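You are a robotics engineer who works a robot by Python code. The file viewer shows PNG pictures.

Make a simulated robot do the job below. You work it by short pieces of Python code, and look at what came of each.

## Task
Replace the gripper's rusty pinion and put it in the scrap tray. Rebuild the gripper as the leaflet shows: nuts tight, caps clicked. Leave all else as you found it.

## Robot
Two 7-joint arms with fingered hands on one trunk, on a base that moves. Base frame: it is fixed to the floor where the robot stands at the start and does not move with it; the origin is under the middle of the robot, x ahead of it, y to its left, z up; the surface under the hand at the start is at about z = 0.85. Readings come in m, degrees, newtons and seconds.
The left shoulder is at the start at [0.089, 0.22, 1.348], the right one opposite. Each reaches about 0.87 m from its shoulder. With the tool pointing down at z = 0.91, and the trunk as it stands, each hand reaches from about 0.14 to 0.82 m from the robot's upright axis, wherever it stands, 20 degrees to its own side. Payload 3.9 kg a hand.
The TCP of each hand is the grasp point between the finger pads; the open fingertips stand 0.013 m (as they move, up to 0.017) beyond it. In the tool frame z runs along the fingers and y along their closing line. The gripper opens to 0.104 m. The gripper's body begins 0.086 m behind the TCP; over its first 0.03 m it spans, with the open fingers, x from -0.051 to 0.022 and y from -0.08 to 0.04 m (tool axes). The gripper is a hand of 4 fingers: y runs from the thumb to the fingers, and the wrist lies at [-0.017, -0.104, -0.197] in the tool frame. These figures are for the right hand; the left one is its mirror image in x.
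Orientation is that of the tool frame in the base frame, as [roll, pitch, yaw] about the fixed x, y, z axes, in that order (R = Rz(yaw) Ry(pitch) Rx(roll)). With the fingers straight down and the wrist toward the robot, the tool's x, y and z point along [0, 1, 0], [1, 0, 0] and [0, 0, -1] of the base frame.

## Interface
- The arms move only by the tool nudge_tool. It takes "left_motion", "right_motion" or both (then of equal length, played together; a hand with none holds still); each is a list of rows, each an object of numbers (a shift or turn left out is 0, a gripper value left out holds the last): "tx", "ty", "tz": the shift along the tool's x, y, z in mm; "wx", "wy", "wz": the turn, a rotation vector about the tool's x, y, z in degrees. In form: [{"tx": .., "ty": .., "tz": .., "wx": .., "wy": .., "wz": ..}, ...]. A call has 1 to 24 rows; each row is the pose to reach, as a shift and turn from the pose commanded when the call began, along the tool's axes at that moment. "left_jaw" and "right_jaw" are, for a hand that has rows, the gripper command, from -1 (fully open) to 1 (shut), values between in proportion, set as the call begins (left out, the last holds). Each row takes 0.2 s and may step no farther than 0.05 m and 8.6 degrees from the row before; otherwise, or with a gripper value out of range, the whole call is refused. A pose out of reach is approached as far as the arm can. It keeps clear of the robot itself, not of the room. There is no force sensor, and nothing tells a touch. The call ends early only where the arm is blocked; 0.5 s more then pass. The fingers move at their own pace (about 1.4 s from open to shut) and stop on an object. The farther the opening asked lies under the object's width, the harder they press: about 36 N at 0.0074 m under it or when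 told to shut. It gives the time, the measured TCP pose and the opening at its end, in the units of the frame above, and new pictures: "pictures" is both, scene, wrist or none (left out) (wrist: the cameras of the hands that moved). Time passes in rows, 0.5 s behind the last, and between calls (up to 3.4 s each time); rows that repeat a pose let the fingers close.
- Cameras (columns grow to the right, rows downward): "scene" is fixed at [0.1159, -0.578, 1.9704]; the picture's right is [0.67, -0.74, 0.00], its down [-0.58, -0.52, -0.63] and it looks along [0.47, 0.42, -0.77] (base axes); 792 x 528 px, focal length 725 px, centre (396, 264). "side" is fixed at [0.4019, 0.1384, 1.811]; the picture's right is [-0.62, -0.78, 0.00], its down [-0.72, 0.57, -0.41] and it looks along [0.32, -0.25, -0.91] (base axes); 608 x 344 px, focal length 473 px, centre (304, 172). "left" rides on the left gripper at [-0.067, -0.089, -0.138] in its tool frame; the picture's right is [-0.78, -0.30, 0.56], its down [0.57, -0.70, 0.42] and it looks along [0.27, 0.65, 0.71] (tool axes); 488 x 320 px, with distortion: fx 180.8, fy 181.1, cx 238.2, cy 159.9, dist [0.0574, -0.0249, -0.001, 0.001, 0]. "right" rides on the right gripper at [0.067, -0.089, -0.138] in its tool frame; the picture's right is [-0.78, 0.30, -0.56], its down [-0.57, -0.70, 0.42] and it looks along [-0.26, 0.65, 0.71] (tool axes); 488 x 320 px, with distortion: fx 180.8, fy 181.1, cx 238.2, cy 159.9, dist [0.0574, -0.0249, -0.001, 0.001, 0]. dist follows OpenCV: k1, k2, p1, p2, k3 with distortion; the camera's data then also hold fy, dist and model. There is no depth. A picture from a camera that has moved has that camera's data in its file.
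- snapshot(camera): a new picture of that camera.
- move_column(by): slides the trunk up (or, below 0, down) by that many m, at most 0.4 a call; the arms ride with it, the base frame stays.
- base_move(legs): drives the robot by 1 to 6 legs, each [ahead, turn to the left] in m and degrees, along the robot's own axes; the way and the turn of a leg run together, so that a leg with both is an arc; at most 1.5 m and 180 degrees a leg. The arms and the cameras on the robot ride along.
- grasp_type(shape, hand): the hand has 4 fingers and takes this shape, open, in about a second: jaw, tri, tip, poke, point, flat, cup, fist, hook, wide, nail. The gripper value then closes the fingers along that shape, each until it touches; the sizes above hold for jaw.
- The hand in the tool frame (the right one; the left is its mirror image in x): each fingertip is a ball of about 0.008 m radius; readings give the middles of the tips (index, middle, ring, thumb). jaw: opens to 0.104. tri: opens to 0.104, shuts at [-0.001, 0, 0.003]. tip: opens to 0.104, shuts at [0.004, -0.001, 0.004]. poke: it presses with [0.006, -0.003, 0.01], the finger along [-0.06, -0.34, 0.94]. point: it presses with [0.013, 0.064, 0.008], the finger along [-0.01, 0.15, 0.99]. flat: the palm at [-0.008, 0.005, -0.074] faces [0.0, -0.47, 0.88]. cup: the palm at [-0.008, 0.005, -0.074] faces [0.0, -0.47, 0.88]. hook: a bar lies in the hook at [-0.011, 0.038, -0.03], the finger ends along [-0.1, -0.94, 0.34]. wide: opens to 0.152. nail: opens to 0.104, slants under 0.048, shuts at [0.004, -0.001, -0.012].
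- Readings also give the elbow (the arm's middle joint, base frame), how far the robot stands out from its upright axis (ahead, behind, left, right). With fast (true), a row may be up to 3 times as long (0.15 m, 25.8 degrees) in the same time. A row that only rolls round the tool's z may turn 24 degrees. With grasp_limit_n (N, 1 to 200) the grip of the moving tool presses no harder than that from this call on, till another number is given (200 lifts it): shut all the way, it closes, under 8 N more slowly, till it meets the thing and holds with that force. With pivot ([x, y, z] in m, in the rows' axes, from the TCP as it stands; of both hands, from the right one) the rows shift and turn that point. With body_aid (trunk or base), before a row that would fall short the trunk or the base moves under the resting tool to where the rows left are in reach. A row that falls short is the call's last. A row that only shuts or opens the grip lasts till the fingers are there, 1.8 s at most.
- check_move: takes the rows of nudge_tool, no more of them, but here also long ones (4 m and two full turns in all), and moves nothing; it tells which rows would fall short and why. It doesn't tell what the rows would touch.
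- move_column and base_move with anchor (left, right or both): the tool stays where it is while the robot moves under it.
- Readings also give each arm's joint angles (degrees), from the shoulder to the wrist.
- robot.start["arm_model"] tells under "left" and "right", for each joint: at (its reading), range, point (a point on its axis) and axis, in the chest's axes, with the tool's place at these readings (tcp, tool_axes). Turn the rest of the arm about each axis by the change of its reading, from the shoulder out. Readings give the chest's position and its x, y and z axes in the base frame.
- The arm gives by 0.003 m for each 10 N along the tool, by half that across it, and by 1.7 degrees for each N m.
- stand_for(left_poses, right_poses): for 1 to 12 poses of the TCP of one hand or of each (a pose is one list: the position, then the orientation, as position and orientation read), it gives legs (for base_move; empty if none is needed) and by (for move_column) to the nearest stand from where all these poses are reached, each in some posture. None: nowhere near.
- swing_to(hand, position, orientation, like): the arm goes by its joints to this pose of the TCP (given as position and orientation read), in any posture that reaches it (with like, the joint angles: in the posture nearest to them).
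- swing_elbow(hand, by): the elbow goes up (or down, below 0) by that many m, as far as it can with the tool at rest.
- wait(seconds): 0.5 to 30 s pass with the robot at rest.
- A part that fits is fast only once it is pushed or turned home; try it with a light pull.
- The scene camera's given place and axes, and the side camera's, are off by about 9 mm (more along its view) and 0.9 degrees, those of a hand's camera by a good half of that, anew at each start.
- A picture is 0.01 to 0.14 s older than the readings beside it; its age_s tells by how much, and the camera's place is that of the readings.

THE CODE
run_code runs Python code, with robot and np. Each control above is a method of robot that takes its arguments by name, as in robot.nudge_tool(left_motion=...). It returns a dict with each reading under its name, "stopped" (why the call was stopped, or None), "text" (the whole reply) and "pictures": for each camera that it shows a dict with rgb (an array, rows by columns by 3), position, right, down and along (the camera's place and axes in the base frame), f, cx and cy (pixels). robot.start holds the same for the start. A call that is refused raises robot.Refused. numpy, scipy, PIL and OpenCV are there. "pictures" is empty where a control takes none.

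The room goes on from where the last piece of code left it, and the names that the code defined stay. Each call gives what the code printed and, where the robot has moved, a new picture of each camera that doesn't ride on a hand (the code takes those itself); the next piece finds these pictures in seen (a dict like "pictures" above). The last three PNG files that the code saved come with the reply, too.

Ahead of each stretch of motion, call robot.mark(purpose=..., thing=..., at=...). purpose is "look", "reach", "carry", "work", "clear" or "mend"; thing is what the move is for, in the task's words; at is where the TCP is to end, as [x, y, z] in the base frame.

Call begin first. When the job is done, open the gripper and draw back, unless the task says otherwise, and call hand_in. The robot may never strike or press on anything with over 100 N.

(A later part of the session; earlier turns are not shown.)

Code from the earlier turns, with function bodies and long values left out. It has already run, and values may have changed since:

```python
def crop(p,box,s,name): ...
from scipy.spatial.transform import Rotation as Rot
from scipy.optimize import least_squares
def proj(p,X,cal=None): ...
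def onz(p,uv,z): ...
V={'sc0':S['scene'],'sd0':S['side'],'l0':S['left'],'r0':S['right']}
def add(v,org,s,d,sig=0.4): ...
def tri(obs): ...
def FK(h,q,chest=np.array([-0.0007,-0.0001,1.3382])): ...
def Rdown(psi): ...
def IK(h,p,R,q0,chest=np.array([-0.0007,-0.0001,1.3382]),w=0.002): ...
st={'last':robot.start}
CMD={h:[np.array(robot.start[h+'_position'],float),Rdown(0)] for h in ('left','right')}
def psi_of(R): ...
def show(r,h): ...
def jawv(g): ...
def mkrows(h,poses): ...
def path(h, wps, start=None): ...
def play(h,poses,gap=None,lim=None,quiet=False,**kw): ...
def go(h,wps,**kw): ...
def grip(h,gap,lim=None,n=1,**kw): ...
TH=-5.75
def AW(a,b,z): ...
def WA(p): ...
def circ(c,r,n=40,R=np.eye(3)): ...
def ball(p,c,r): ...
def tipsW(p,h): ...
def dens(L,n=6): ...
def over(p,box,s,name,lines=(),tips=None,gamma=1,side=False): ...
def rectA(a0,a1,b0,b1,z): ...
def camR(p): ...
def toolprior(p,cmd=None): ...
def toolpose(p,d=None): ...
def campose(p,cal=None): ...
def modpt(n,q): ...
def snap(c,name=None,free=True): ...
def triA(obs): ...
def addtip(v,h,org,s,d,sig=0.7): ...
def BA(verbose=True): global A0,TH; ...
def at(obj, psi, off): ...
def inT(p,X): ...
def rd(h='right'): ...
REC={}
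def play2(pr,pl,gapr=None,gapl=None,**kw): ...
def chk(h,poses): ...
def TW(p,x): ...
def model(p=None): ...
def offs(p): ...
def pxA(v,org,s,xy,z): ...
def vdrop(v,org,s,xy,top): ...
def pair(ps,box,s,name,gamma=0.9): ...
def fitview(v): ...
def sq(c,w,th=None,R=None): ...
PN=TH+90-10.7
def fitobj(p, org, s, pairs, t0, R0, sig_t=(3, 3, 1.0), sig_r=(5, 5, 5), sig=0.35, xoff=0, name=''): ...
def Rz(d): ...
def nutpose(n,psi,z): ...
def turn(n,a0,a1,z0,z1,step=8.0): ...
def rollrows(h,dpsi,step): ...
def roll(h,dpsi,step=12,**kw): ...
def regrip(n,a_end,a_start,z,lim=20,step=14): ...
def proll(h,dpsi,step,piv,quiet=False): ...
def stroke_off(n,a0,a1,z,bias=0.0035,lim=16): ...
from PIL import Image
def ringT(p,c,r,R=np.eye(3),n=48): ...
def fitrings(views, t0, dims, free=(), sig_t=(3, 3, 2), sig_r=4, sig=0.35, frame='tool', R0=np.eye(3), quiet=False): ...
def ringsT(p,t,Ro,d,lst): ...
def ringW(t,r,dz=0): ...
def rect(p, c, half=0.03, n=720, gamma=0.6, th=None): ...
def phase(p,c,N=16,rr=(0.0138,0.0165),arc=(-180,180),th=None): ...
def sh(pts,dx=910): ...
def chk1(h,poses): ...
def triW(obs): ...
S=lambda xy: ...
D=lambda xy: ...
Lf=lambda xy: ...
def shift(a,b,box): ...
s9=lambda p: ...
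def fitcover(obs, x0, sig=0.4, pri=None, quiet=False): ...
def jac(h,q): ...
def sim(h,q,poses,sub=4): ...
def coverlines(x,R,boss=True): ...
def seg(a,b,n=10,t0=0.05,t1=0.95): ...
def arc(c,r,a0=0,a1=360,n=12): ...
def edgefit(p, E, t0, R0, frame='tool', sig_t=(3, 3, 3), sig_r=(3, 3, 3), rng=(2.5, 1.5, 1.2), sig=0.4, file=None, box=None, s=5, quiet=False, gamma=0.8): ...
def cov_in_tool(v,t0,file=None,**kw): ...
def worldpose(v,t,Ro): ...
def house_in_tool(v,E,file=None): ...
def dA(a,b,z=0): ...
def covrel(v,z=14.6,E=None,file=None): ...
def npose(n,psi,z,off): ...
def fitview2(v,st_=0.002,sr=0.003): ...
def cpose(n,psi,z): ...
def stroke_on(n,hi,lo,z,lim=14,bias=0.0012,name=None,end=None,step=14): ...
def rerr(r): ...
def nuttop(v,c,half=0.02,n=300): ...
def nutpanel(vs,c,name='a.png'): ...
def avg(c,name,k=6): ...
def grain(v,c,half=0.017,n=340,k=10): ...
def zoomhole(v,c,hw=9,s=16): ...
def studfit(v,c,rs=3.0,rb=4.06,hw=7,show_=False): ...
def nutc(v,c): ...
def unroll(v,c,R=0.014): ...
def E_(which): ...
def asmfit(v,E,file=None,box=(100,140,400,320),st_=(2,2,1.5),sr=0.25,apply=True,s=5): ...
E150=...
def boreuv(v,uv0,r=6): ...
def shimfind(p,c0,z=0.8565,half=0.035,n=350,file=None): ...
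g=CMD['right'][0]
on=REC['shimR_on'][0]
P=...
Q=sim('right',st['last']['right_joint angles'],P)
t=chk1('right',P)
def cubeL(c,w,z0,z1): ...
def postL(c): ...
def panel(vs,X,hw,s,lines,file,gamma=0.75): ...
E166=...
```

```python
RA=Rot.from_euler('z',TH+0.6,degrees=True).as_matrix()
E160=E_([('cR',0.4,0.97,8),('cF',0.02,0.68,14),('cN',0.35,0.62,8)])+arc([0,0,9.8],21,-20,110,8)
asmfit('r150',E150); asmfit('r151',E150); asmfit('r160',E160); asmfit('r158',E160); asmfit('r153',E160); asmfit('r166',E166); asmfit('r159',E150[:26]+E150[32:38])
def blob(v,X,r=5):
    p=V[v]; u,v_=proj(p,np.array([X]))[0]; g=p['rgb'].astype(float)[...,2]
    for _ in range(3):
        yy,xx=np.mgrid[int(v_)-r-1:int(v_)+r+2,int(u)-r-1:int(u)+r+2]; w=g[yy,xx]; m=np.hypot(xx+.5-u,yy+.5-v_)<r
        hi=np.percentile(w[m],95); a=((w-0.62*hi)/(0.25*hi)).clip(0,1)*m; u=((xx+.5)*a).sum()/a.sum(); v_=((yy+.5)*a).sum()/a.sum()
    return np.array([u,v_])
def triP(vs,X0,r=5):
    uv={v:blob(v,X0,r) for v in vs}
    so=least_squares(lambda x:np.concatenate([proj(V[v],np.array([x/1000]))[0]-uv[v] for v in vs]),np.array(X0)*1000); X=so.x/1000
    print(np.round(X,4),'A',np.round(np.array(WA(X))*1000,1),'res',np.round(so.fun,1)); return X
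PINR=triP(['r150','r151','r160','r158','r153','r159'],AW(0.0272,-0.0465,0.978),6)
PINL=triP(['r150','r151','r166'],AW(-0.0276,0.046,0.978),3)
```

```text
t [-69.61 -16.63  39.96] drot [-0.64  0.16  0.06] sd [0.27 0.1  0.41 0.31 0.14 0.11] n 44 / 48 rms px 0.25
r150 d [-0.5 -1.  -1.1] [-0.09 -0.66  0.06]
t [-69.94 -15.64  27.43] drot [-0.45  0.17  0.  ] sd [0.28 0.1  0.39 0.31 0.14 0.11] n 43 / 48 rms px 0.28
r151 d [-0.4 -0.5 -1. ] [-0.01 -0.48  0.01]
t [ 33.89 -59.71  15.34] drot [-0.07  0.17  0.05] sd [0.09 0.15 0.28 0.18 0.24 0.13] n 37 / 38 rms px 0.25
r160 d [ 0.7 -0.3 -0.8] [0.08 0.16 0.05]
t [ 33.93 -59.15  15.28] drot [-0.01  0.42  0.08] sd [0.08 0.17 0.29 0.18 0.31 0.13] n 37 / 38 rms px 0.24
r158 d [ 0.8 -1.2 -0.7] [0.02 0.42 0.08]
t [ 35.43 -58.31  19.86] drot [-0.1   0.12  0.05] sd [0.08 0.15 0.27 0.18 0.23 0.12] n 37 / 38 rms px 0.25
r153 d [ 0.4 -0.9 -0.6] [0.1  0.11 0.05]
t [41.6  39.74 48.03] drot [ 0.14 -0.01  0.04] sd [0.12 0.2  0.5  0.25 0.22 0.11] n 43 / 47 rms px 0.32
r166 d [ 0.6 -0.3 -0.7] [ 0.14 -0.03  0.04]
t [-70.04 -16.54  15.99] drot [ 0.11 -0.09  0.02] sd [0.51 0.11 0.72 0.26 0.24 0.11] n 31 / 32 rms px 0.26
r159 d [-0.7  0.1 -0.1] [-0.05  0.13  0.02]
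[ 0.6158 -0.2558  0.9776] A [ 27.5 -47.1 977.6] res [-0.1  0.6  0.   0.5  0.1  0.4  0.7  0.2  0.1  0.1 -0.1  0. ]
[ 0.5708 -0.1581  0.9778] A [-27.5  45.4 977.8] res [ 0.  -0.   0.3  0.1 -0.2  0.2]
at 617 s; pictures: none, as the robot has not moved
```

```python
def shimE(hw=15,hh=7.3,t=7):
    # tool-like frame, z down, top at 0
    E=[]
    E+=seg([hw,-hw,0],[hw,hw,0],8,0.1,0.9)            # +x top edge
    E+=seg([hw,-hw,t],[hw,hw,t],8,0.1,0.9)            # +x bottom edge
    E+=seg([hw,hw,0],[-hw,hw,0],4,0.05,0.3)+seg([hw,hw,0],[-hw,hw,0],3,0.8,0.95)
    E+=seg([hw,-hw,0],[-hw,-hw,0],4,0.05,0.35)+seg([hw,-hw,t],[-hw,-hw,t],4,0.05,0.35)
    E+=seg([-hw,hw,0],[-hw,-hw,0],6,0.05,0.6)
    for a,b in [((hh,-hh),(hh,hh)),((hh,hh),(-hh,hh)),((-hh,hh),(-hh,-hh)),((-hh,-hh),(hh,-hh))]: E+=seg([*a,0],[*b,0],5,0.2,0.8)
    return E
def shimfit(v,t0=(6,-2,-6),yaw=-10.5,file=None,sz=1.0):
    t,Ro=edgefit(V[v],shimE(),t0,Rot.from_euler('z',yaw,degrees=True).as_matrix(),sig_t=(2,2,sz),sig_r=(3,3,3),rng=(1.8,1.2,1.0),file=file,box=(215,165,265,215),s=15)
    return t,Ro
for v in ['r165','r35','r34']: shimfit(v)
t,Ro=shimfit('r166',file='a.png')
def holeW(v,t,Ro,depth=7):
    P_,R_=toolpose(V[v]); Rw=R_@Ro; c=P_+R_@(t+Ro@np.array([0,0,depth]))/1000; yaw=(np.degrees(np.arctan2(Rw[1,0],Rw[0,0]))-TH+45)%90-45
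    print('hole bottom',np.round(c,4),'yaw to housing %.1f'%yaw,'axis',np.round(-Rw[:,2],3)); return c,yaw
c,yaw=holeW('r166',t,Ro); print(np.round((c-PINR)*1000,1))
```

```text
t [ 6.09 -2.68 -6.  ] drot [0.34 0.19 0.2 ] sd [0.32 0.45 0.69 0.8  0.73 0.51] n 57 / 57 rms px 0.14
t [ 6.57 -3.1  -6.75] drot [-3.24 -1.03  1.16] sd [0.35 0.51 0.78 1.   0.87 0.53] n 56 / 57 rms px 0.23
t [ 5.73 -1.72 -8.01] drot [-0.55  0.96  0.27] sd [0.48 0.73 1.09 1.16 0.91 0.72] n 42 / 57 rms px 0.22
t [ 6.33 -3.18 -5.97] drot [-0.41  0.3   0.58] sd [0.32 0.47 0.72 0.87 0.78 0.54] n 55 / 57 rms px 0.25
hole bottom [ 0.6147 -0.2574  0.988 ] yaw to housing -0.8 axis [-0.    -0.013  1.   ]
[-1.1 -1.7 10.5]
at 617 s; pictures: a.png
```

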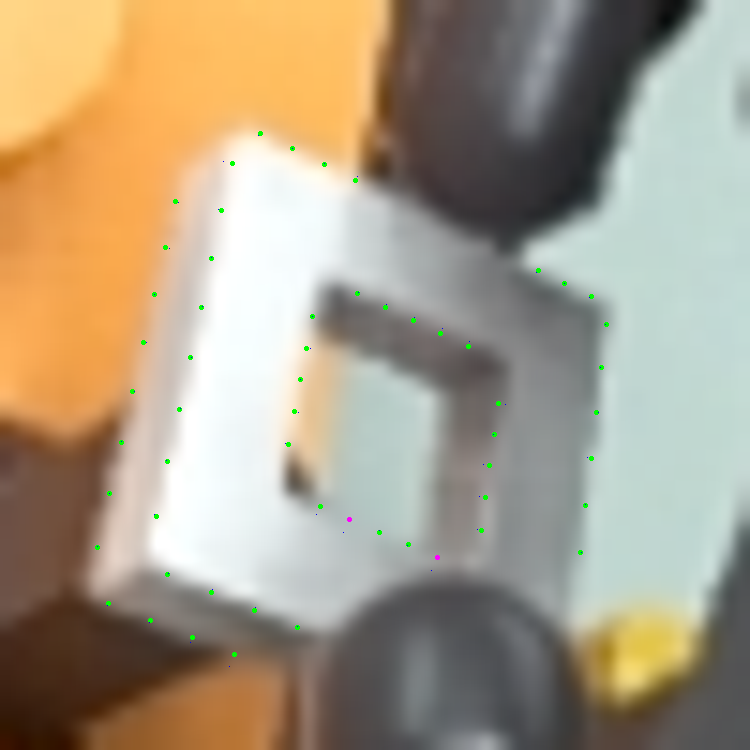

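```python
g=CMD['right'][0]+[0.0011,0.0017,0]; PS=PN+0.8
go('right',[([g[0],g[1],0.984],PS,0.003),([g[0],g[1],0.9745],PS,0.003)])
p=snap('right','r167'); asmfit('r167',E166); t,Ro=shimfit('r167',file='a.png'); c,yaw=holeW('r167',t,Ro); print(np.round((c-PINR)*1000,1))
over(p,(215,165,265,215),15,'b.png',[circ(PINR,0.0035)],side=True)
```

```text
t 618.6 right pos [ 0.6226 -0.2539  0.9752] psi 74.2 | err mm [0.2 0.1 0.7] deg [ 0.1 -0.1  0. ] gap 0.0228 stopped None
   tips [[9.9, 18.1, -10.6], [-11.1, -2.5, -56.8], [-29.9, -4.8, -62.1], [0.3, -21.3, -11.8]] q [70.0, 63.5, -84.7, 75.9, 131.0, -49.2, -67.9]
t [40.73 37.95 31.65] drot [ 0.34 -0.26  0.03] sd [0.12 0.26 0.61 0.34 0.34 0.12] n 41 / 47 rms px 0.30
r167 d [ 0.4  0.1 -2.4] [0.39 0.15 0.03]
t [ 6.31 -3.22 -6.09] drot [ 0.22 -0.    0.79] sd [0.32 0.46 0.7  0.82 0.78 0.54] n 56 / 57 rms px 0.19
hole bottom [ 0.6153 -0.2553  0.9715] yaw to housing -0.2 axis [ 0.003 -0.003  1.   ]
[-0.5  0.4 -6. ]
at 619 s; pictures: scene, side, a.png, b.png
```

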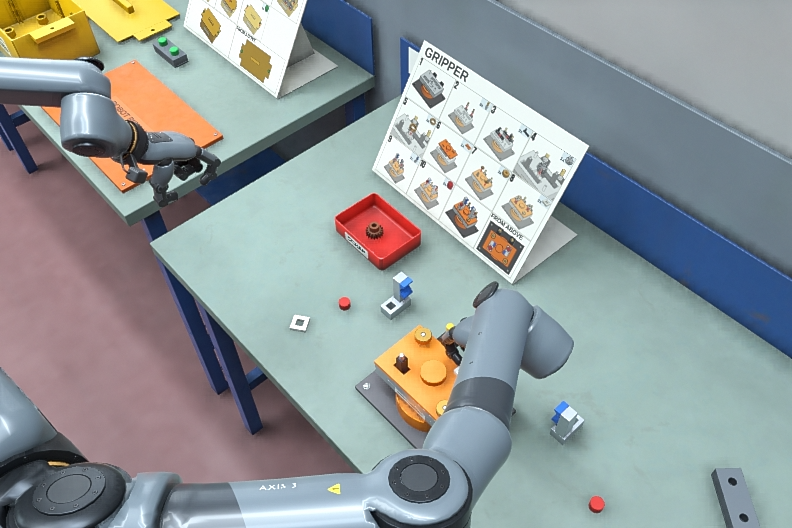

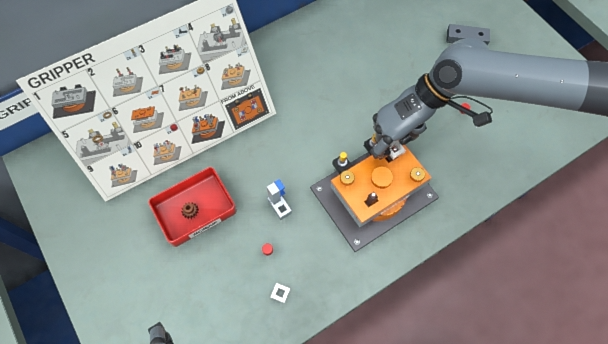

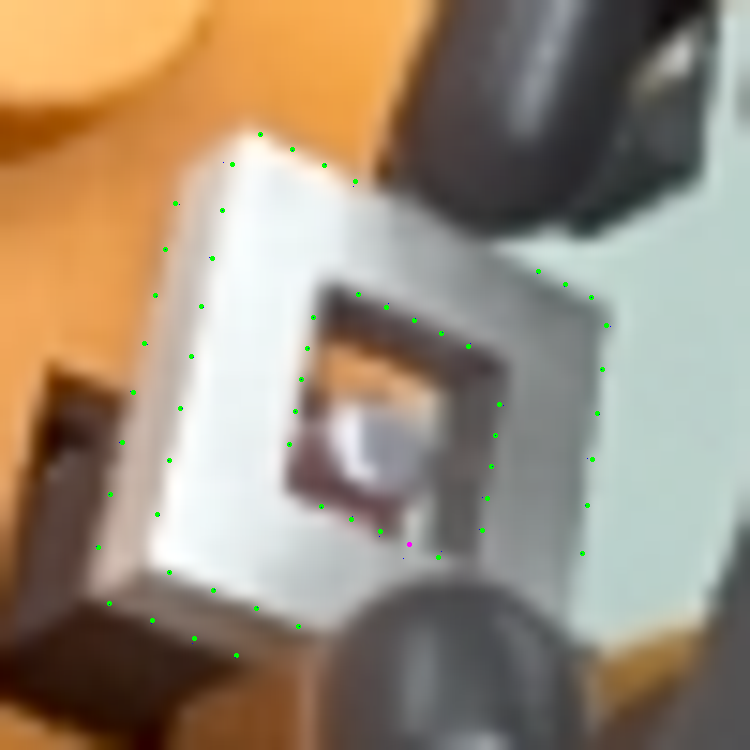

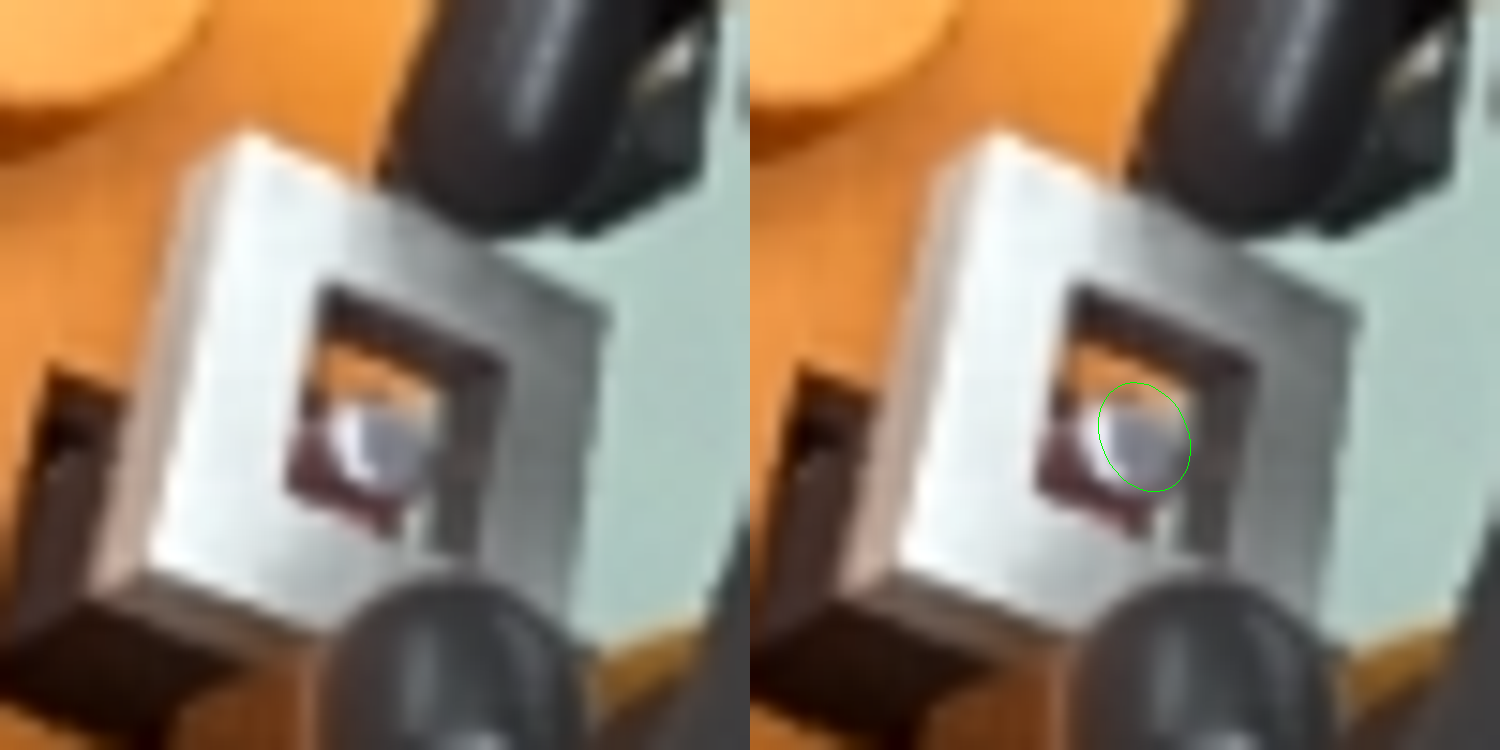

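```python
uvp=np.array([215,165])+np.array([392,447])/15
P_,R_=toolpose(p)
for dz in (0.5,1.5,2.5):
    X=onz(p,uvp,c[2]+0.007-dz/1000); print(dz,'pin-hole world',np.round((X-c)[:2]*1000,2),'A',np.round((np.array(WA(X))-np.array(WA(c)))[:2]*1000,2))
over(p,(200,165,265,225),12,'b.png',postL((27.5,-47.1))+postL((27.5,-47.1))[:1],side=True,gamma=0.55)
```

```text
0.5 pin-hole world [ 0.01 -1.42] A [ 0.16 -1.41]
1.5 pin-hole world [ 0.66 -0.92] A [ 0.75 -0.85]
2.5 pin-hole world [ 1.3  -0.43] A [ 1.34 -0.29]
at 619 s; pictures: b.png
```

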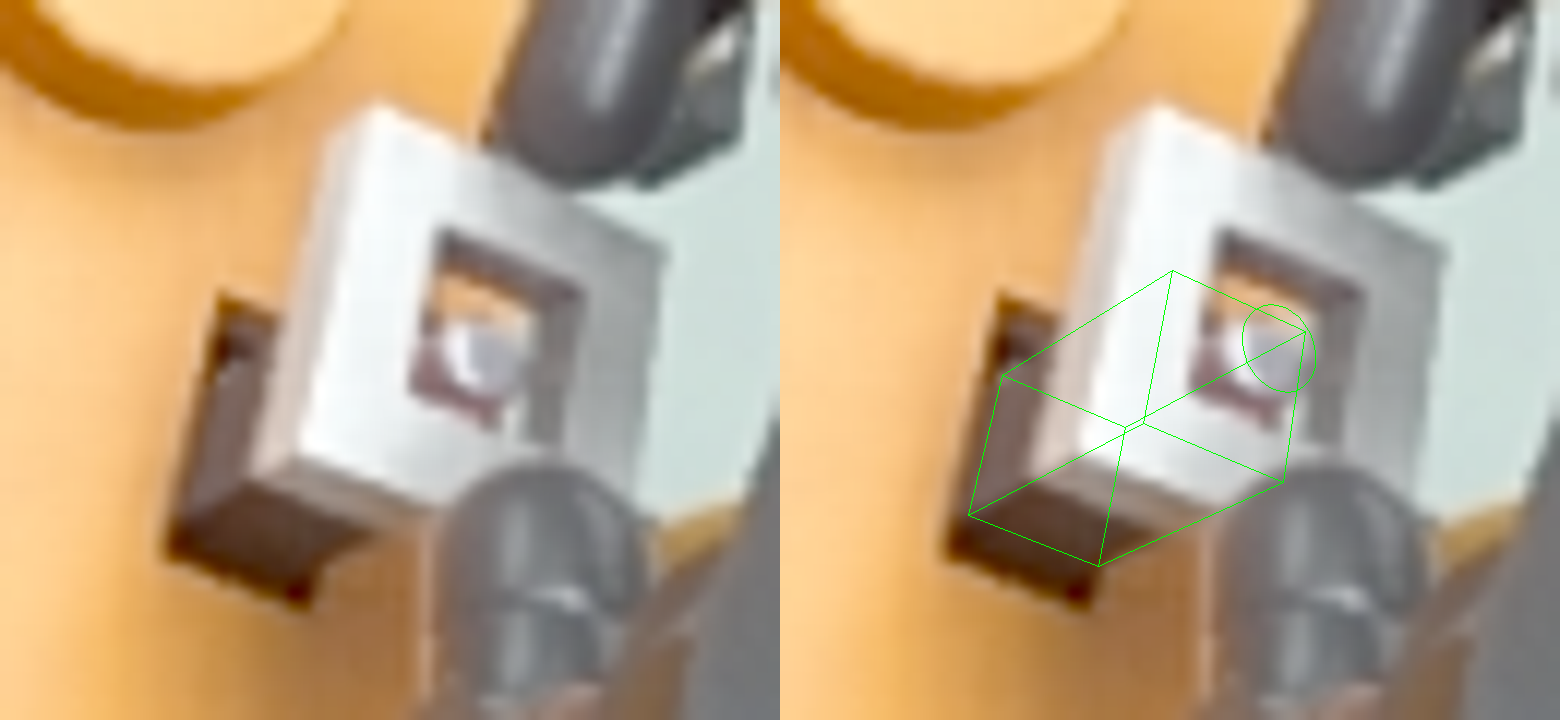

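```python
g=CMD['right'][0]+[0.0006,-0.0006,0]
go('right',[([g[0],g[1],0.9735],PS,0.002),([g[0],g[1],0.9675],PS,0.002)])
p=snap('right','r168'); t,Ro=shimfit('r168',file='a.png')
```

```text
t 619.7 right pos [ 0.6232 -0.2543  0.9681] psi 74.2 | err mm [0.2 0.3 0.6] deg [ 0.1 -0.1  0. ] gap 0.0228 stopped None
   tips [[9.9, 18.1, -10.6], [-11.1, -2.5, -56.8], [-29.9, -4.8, -62.1], [1.2, -22.5, -13.0]] q [69.3, 62.7, -84.4, 74.8, 131.0, -49.3, -68.6]
t [ 6.36 -2.88 -5.87] drot [0.85 2.15 1.01] sd [0.32 0.46 0.71 0.8  0.74 0.55] n 55 / 57 rms px 0.16
at 620 s; pictures: scene, side, a.png
```

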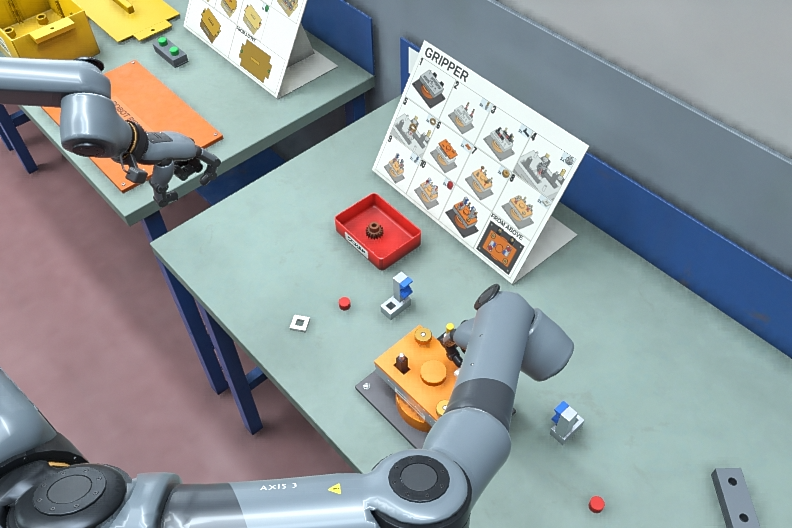

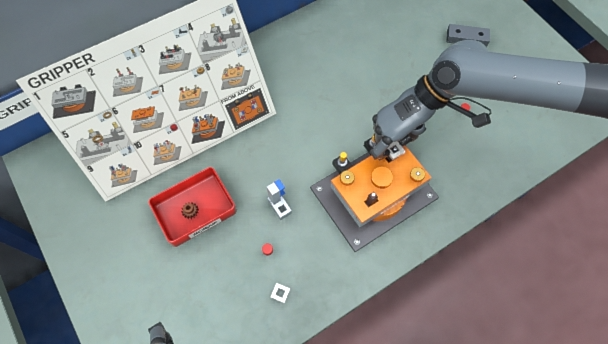

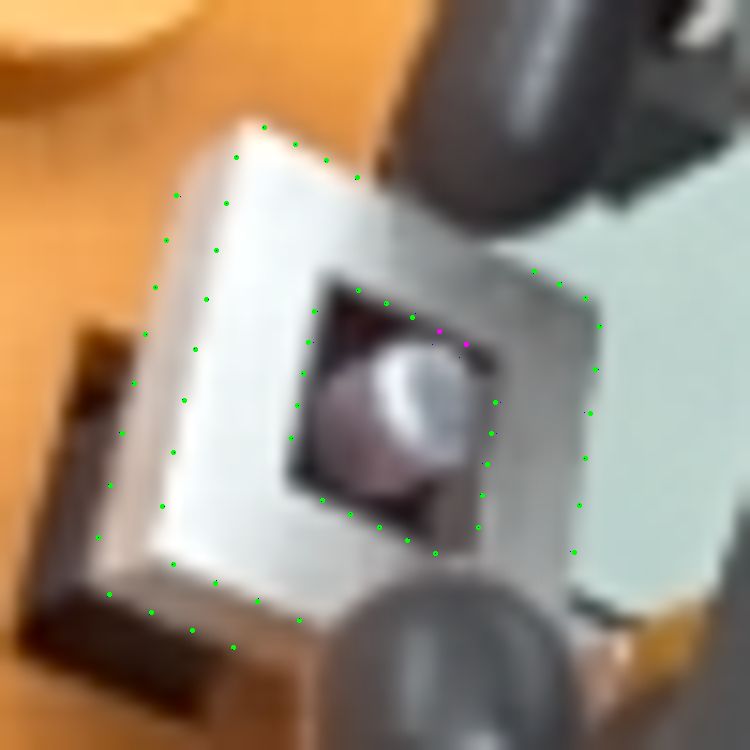

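```python
g=CMD['right'][0]
r=go('right',[([g[0],g[1],0.956],PS,0.004)])
p=snap('right','r169'); t,Ro=shimfit('r169')
if r['right_position'][2]<0.958 and t[2]>-7.5 and abs(Ro[2,2])>0.995:
    r=go('right',[([g[0],g[1],0.946],PS,0.005),([g[0],g[1],0.942],PS,0.002)])
    p=snap('right','r170'); t,Ro=shimfit('r170')
pair([V['r169'],p,V['r34']],(205,150,285,230),6.5,'b.png')
```

```text
t 620.6 right pos [ 0.6215 -0.2546  0.9562] psi 74.2 | err mm [-1.5 -0.   0.2] deg [ 0.1 -0.   0. ] gap 0.0228 stopped None
   tips [[9.9, 18.1, -10.6], [-11.1, -2.5, -56.8], [-29.9, -4.8, -62.1], [1.2, -22.5, -13.0]] q [68.0, 61.6, -84.0, 73.5, 130.8, -48.9, -69.5]
t [ 6.29 -2.75 -5.6 ] drot [0.32 1.41 0.84] sd [0.34 0.49 0.76 0.9  0.77 0.6 ] n 50 / 57 rms px 0.25
t 621.7 right pos [ 0.6229 -0.2534  0.9442] psi 74.2 | err mm [-0.1  1.2  2.2] deg [ 0.1 -0.2  0. ] gap 0.0229 stopped None
   tips [[9.9, 18.1, -10.6], [-11.1, -2.5, -56.8], [-29.9, -4.8, -62.1], [1.2, -22.5, -13.0]] q [66.6, 60.2, -83.4, 71.8, 130.5, -48.5, -70.6]
t [ 6.57 -3.04 -6.09] drot [1.46 1.45 0.82] sd [0.34 0.54 0.83 1.01 1.18 0.76] n 43 / 57 rms px 0.31
at 622 s; pictures: scene, side, b.png
```

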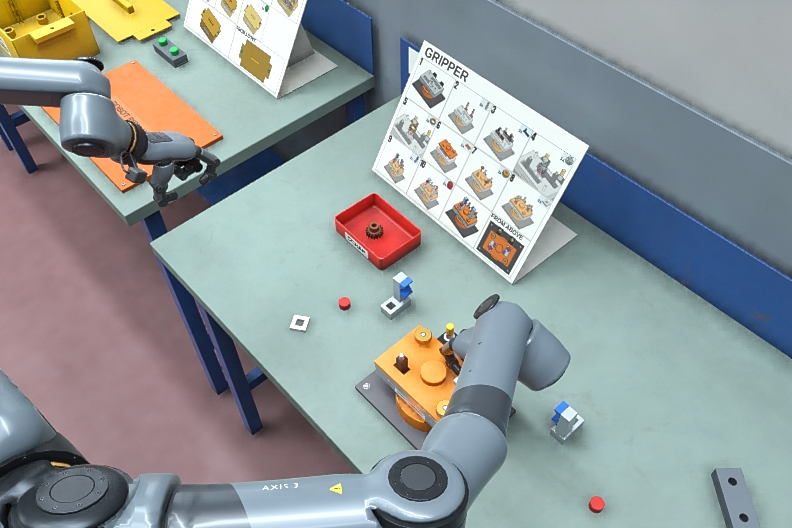

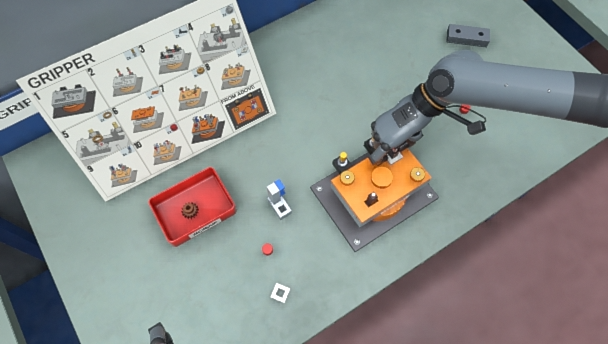

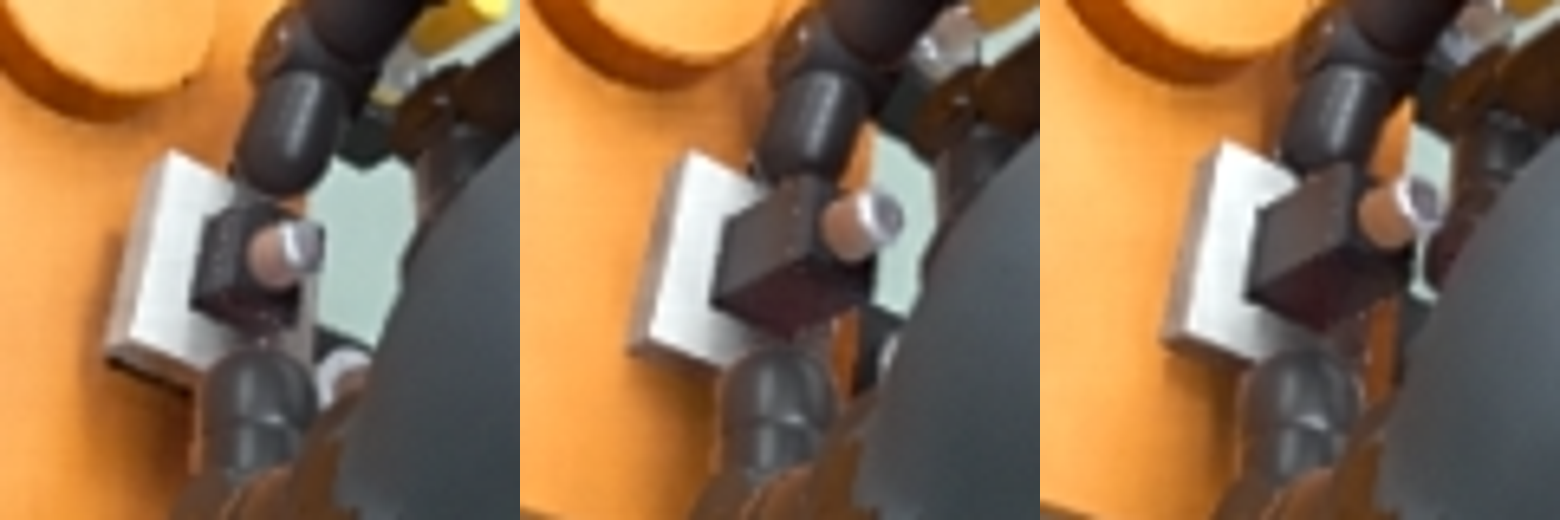

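```python
p0=CMD['right'][0]; tb=REC['shimL_tab'][0]
P=path('right',[([p0[0],p0[1],0.995],PS,0.014),([0.60,-0.17,1.02],66,0.03),([0.57,0.03,1.0],35,0.035),([tb[0],tb[1],0.95],20,0.03),([tb[0],tb[1],0.885],20,0.022),([tb[0],tb[1],0.866],20,0.01)])
Q=sim('right',st['last']['right_joint angles'],P); print(len(P),np.round(Q[::3]).tolist(),np.abs(np.diff(Q,axis=0)).max(0).round(0)); t=chk1('right',P); print(t)
if t.startswith('every') and np.abs(np.diff(Q,axis=0)).max()<22:
    robot.mark(purpose='clear',thing='right shim',at=[float(p0[0]),float(p0[1]),0.995])
    play('right',[(p0+[0,0,0.001],CMD['right'][1])]*3+P[:4],gap=0.040,quiet=True); snap('right','r171')
    robot.mark(purpose='reach',thing='left shim',at=[float(tb[0]),float(tb[1]),0.8505])
    play('right',P[4:]); p=snap('right','r172'); im=shimfind(p,[0.556,0.08]); print(inT(p,np.array([0.5555,0.0798,0.8565])))
    pair([V['r171'],p,V['r42']],(190,140,300,250),4.7,'b.png')
```

```text
22 [[67.0, 61.0, -84.0, 73.0, 130.0, -49.0, -69.0], [71.0, 65.0, -84.0, 78.0, 130.0, -50.0, -66.0], [78.0, 68.0, -91.0, 93.0, 122.0, -38.0, -45.0], [93.0, 61.0, -113.0, 106.0, 91.0, -18.0, 6.0], [82.0, 51.0, -103.0, 107.0, 46.0, -33.0, 61.0], [76.0, 37.0, -99.0, 101.0, 34.0, -49.0, 83.0], [70.0, 28.0, -101.0, 91.0, 27.0, -50.0, 90.0], [66.0, 25.0, -102.0, 84.0, 24.0, -47.0, 91.0]] [ 7.  6. 10.  6. 25.  8. 29.]
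every row is in reach
at 622 s; pictures: scene, side
```

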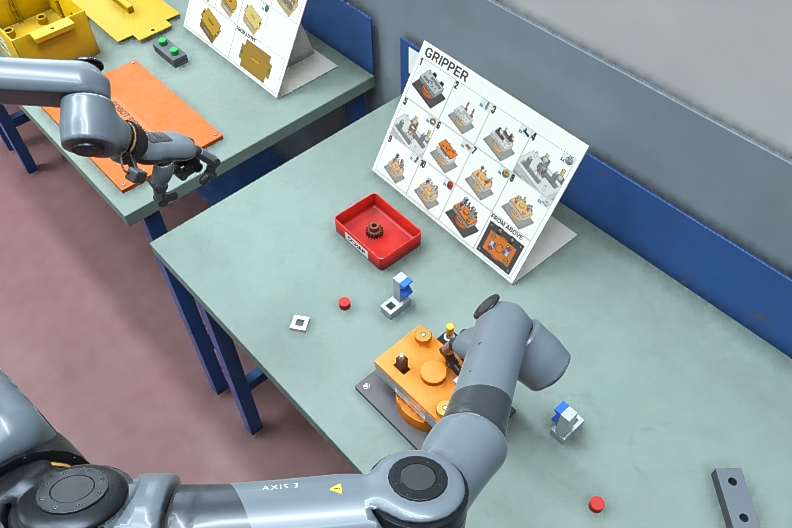

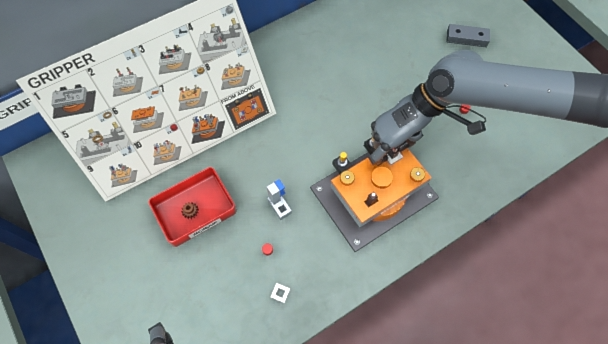

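```python
SL_=np.array([0.5555,0.0798,0.8565]); PL=110
tb=at(SL_,PL,[0.0058,-0.002,0]); tb[2]=0.8503; print(tb)
P=path('right',[([p0[0],p0[1],0.995],PS,0.014),([0.605,-0.17,1.02],80,0.03),([0.57,0.035,1.0],104,0.035),([tb[0],tb[1],0.95],PL,0.03),([tb[0],tb[1],0.885],PL,0.022),([tb[0],tb[1],0.866],PL,0.01)])
Q=sim('right',st['last']['right_joint angles'],P); print(len(P),np.round(Q[::3]).tolist(),np.abs(np.diff(Q,axis=0)).max(0).round(0)); t=chk1('right',P+[(tb,Rdown(PL))]); print(t)
print([j['range'] for j in robot.start['arm_model']['right']['joints']] if 'joints' in robot.start['arm_model']['right'] else robot.start['arm_model']['right'])
```

```text
[0.5603 0.0837 0.8503]
22 [[67.0, 61.0, -84.0, 73.0, 130.0, -49.0, -69.0], [71.0, 65.0, -84.0, 78.0, 130.0, -50.0, -66.0], [75.0, 64.0, -86.0, 86.0, 127.0, -48.0, -60.0], [78.0, 56.0, -87.0, 88.0, 125.0, -48.0, -58.0], [80.0, 41.0, -86.0, 81.0, 123.0, -51.0, -60.0], [78.0, 27.0, -85.0, 69.0, 122.0, -54.0, -66.0], [73.0, 17.0, -85.0, 56.0, 121.0, -55.0, -74.0], [69.0, 10.0, -83.0, 45.0, 120.0, -56.0, -80.0]] [2. 6. 1. 5. 1. 2. 3.]
every row is in reach
{'at': [-18.68, 38.55, 5.51, 143.75, 29.56, -82.7, 23.17], 'range': [[-66.0, 170.0], [-23.0, 147.0], [-147.0, 147.0], [2.0, 144.0], [-164.0, 164.0], [-115.0, 115.0], [-172.0, 172.0]], 'point': [[0.0698, -0.1535, 0.0001], [0.0632, -0.2227, 0.0011], [0.0374, -0.2755, -0.0627], [0.0054, -0.4038, -0.2188], [0.1109, -0.376, -0.1889], [0.3167, -0.342, -0.0706], [0.3498, -0.342, -0.1146]], 'axis': [[0.0, -0.9553, 0.2956], [-0.9474, 0.0946, 0.3058], [-0.2981, -0.6088, -0.7352], [0.025, -0.7749, 0.6315], [0.8046, 0.3905, 0.4473], [0.3144, -0.9192, 0.2369], [0.6019, 0.0, -0.7986]], 'slides': [False, False, False, False, False, False, False], 'tcp': [0.4212, -0.3252, -0.2672], 'tool_axes':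 [[-0.0002, 1.0, -0.0001], [1.0, 0.0002, 0.0001], [0.0001, -0.0001, -1.0]]}
at 622 s; pictures: scene, side
```

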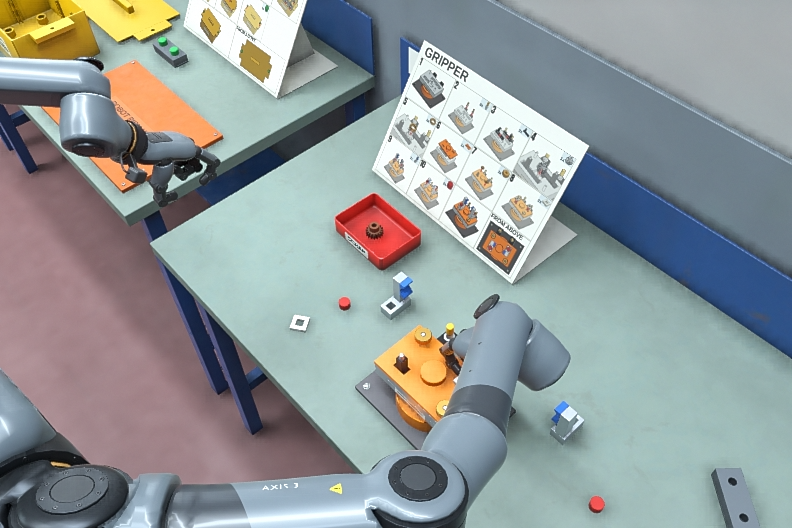

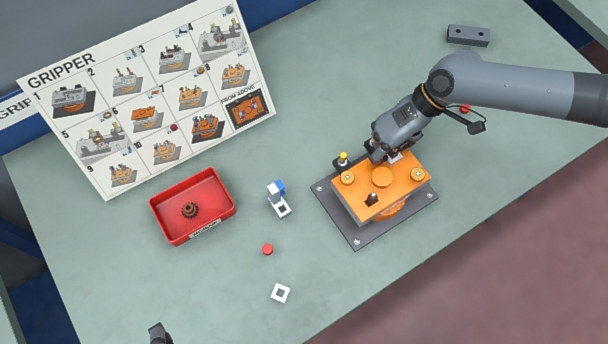

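```python
robot.mark(purpose='clear',thing='right shim',at=[float(p0[0]),float(p0[1]),0.995])
play('right',[(p0+[0,0,0.001],CMD['right'][1])]*3+P[:4],gap=0.040,quiet=True); snap('right','r171')
robot.mark(purpose='reach',thing='left shim',at=[float(tb[0]),float(tb[1]),0.8503])
play('right',P[4:]); p=snap('right','r172'); im=shimfind(p,[0.556,0.08]); print(inT(p,SL_))
pair([V['r171'],p,V['r163']],(190,140,300,250),4.7,'b.png')
```

```text
t 627.7 right pos [0.5595 0.0837 0.8661] psi 110.0 | err mm [-0.8  0.   0.1] deg [0.1 0.  0. ] gap 0.0392 stopped None
   tips [[9.6, 26.1, -10.5], [-11.4, -4.2, -46.0], [-30.1, -6.8, -54.3], [1.1, -29.3, -12.8]] q [69.2, 10.5, -82.7, 45.2, 119.4, -55.9, -79.8]
right [0.5529 0.078  0.8565] size 23.7 30.0 yaw 26.6
[ 4.9 -1.8  9.8]
at 628 s; pictures: scene, side, b.png
```

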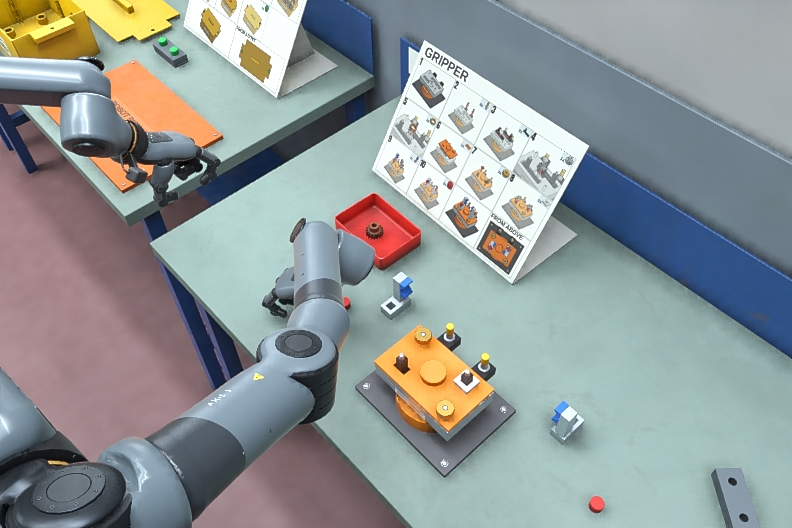

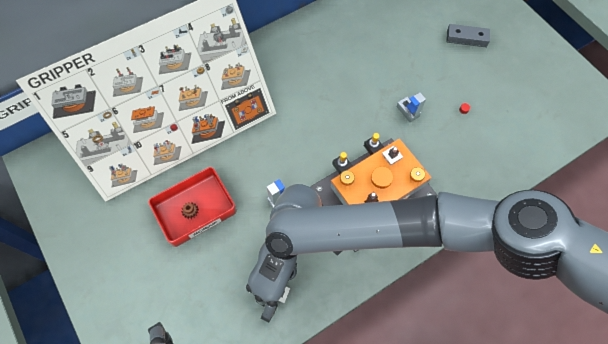

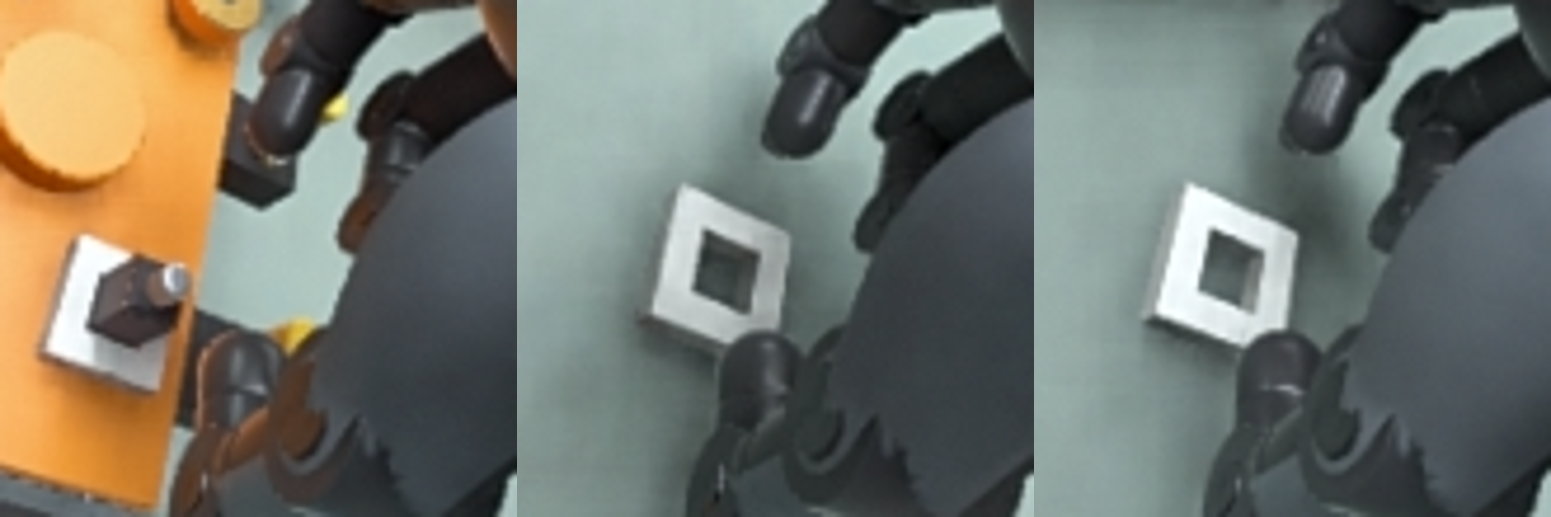

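```python
t0_,_=shimfit('r163',t0=(7,-3.3,9.5),sz=0.3); t,Ro=shimfit('r172',t0=(5,-2.5,9.5),sz=0.3)
d=np.array([t[0]-6.0,t[1]+2.3,0])/1000; print(d); assert np.abs(d).max()<0.003
g=CMD['right'][0]+CMD['right'][1]@d; g[2]=0.8503
go('right',[([g[0],g[1],0.854],PL,0.006),(g,PL,0.003)],quiet=True)
snap('right','r173')
grip('right',0,lim=5,n=5)
p=snap('right','r174'); shimfit('r174'); pair([V['r173'],p,V['r165']],(205,150,285,230),6.5,'b.png')
```

```text
t [ 6.85 -3.21  9.5 ] drot [-0.28  0.56  0.47] sd [0.14 0.19 0.29 0.8  0.8  0.54] n 56 / 57 rms px 0.13
t [ 4.51 -1.99  9.4 ] drot [-0.54  0.14  0.64] sd [0.16 0.21 0.31 0.82 0.82 0.59] n 53 / 57 rms px 0.18
[-0.0015  0.0003  0.    ]
t 631.0 right pos [0.5606 0.0847 0.8513] psi 109.9 | err mm [-1.   0.2  1. ] deg [ 0.  -0.1 -0.1] gap 0.0217 stopped None
   tips [[8.9, 16.8, -10.6], [-11.2, -2.2, -54.9], [-29.7, -6.6, -62.5], [-0.9, -22.0, -12.2]] q [68.0, 5.9, -80.8, 37.1, 118.5, -57.6, -83.6]
t [ 7.03 -3.59 -6.23] drot [0.98 0.94 0.83] sd [0.35 0.5  0.76 0.83 0.77 0.57] n 53 / 57 rms px 0.20
at 631 s; pictures: scene, side, b.png
```

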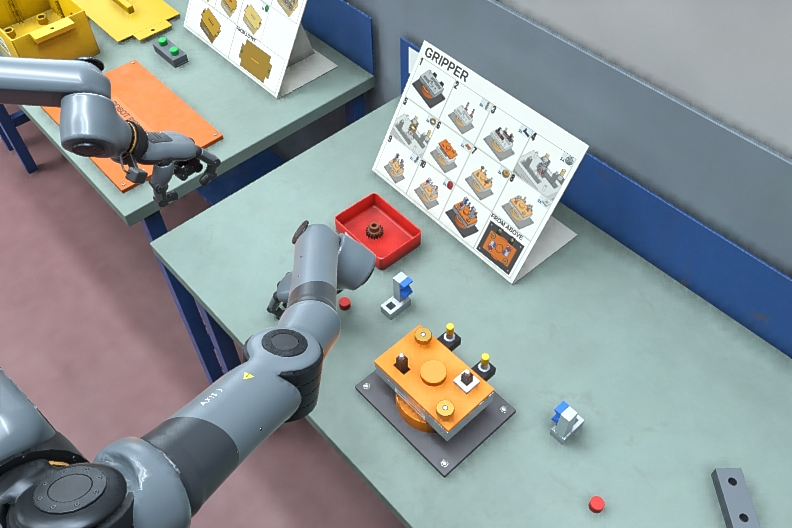

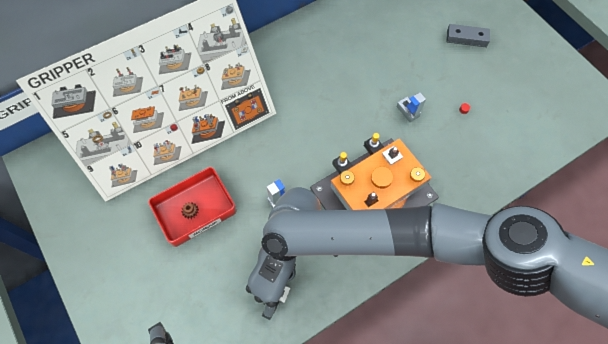

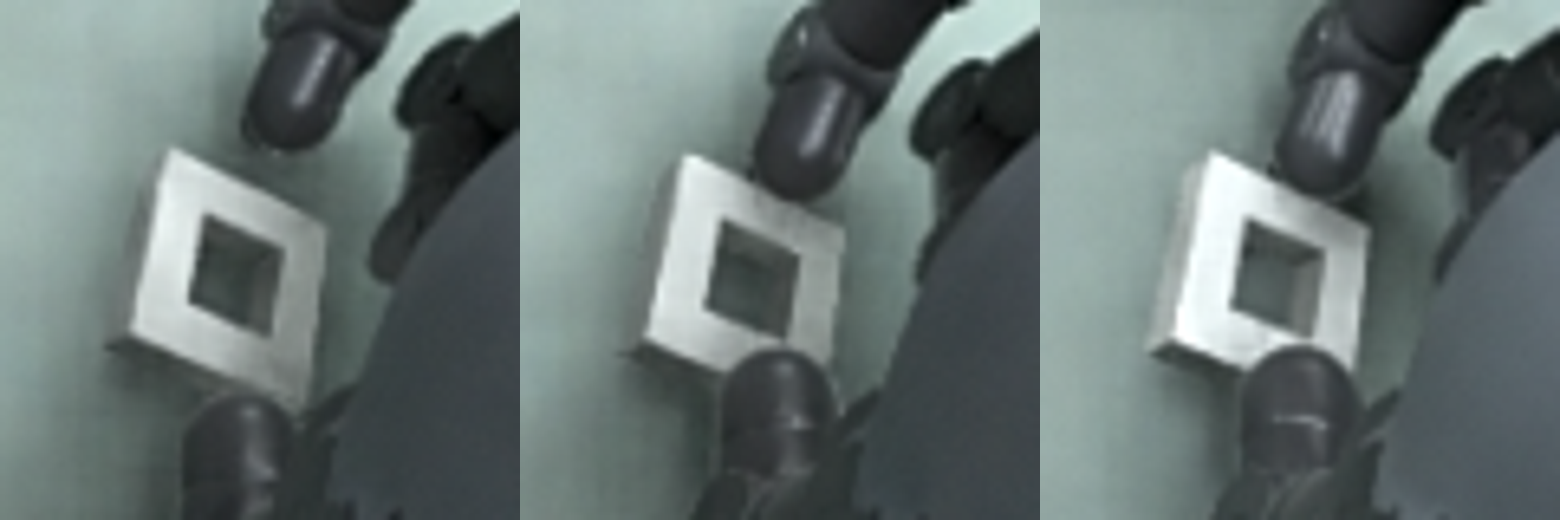

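```python
cmdR=np.array([0.623,-0.2546,0]); offR=(cmdR+Rdown(PS)@np.array([0.0063,-0.0032,0])-PINR)*[1,1,0]; print(offR)
on=at(PINL+offR*0.5,PS,[0.007,-0.0037,0])
g=CMD['right'][0]
P=path('right',[([g[0],g[1],0.874],PL,0.008),([g[0]+0.002,g[1]-0.01,0.965],106,0.02),([0.567,0.02,1.0],98,0.022),([on[0]-0.001,on[1]+0.015,1.002],PS+1,0.022),([on[0],on[1],0.997],PS,0.008),([on[0],on[1],0.990],PS,0.005)])
Q=sim('right',st['last']['right_joint angles'],P); print(len(P),np.round(Q[-1]),np.abs(np.diff(Q,axis=0)).max(0).round(0)); t=chk1('right',P[:24]); print(t)
if t.startswith('every'):
    robot.mark(purpose='carry',thing='left shim',at=[float(on[0]),float(on[1]),0.943])
    play('right',P); p=snap('right','r175')
    crop(p,(100,60,400,320),4,'a.png')
    t,Ro=shimfit('r175',t0=(7,-3.6,-6),file='b.png')
```

```text
[ 0.0002 -0.0002 -0.    ]
23 [ 76.  66. -92.  97. 120. -36. -46.] [2. 5. 1. 6. 0. 2. 4.]
every row is in reach
t 636.0 right pos [ 0.5779 -0.1565  0.9901] psi 74.2 | err mm [-0.7  0.   0.1] deg [0.2 0.1 0. ] gap 0.0213 stopped None
   tips [[8.9, 16.8, -10.6], [-11.3, -2.7, -55.5], [-30.0, -5.5, -63.2], [1.0, -22.4, -12.2]] q [78.7, 65.3, -94.7, 96.8, 122.7, -35.3, -48.1]
t [ 6.91 -3.39 -5.6 ] drot [ 0.66 -0.24  0.82] sd [0.32 0.47 0.73 0.84 0.78 0.54] n 56 / 57 rms px 0.18
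at 636 s; pictures: scene, side, a.png, b.png
```

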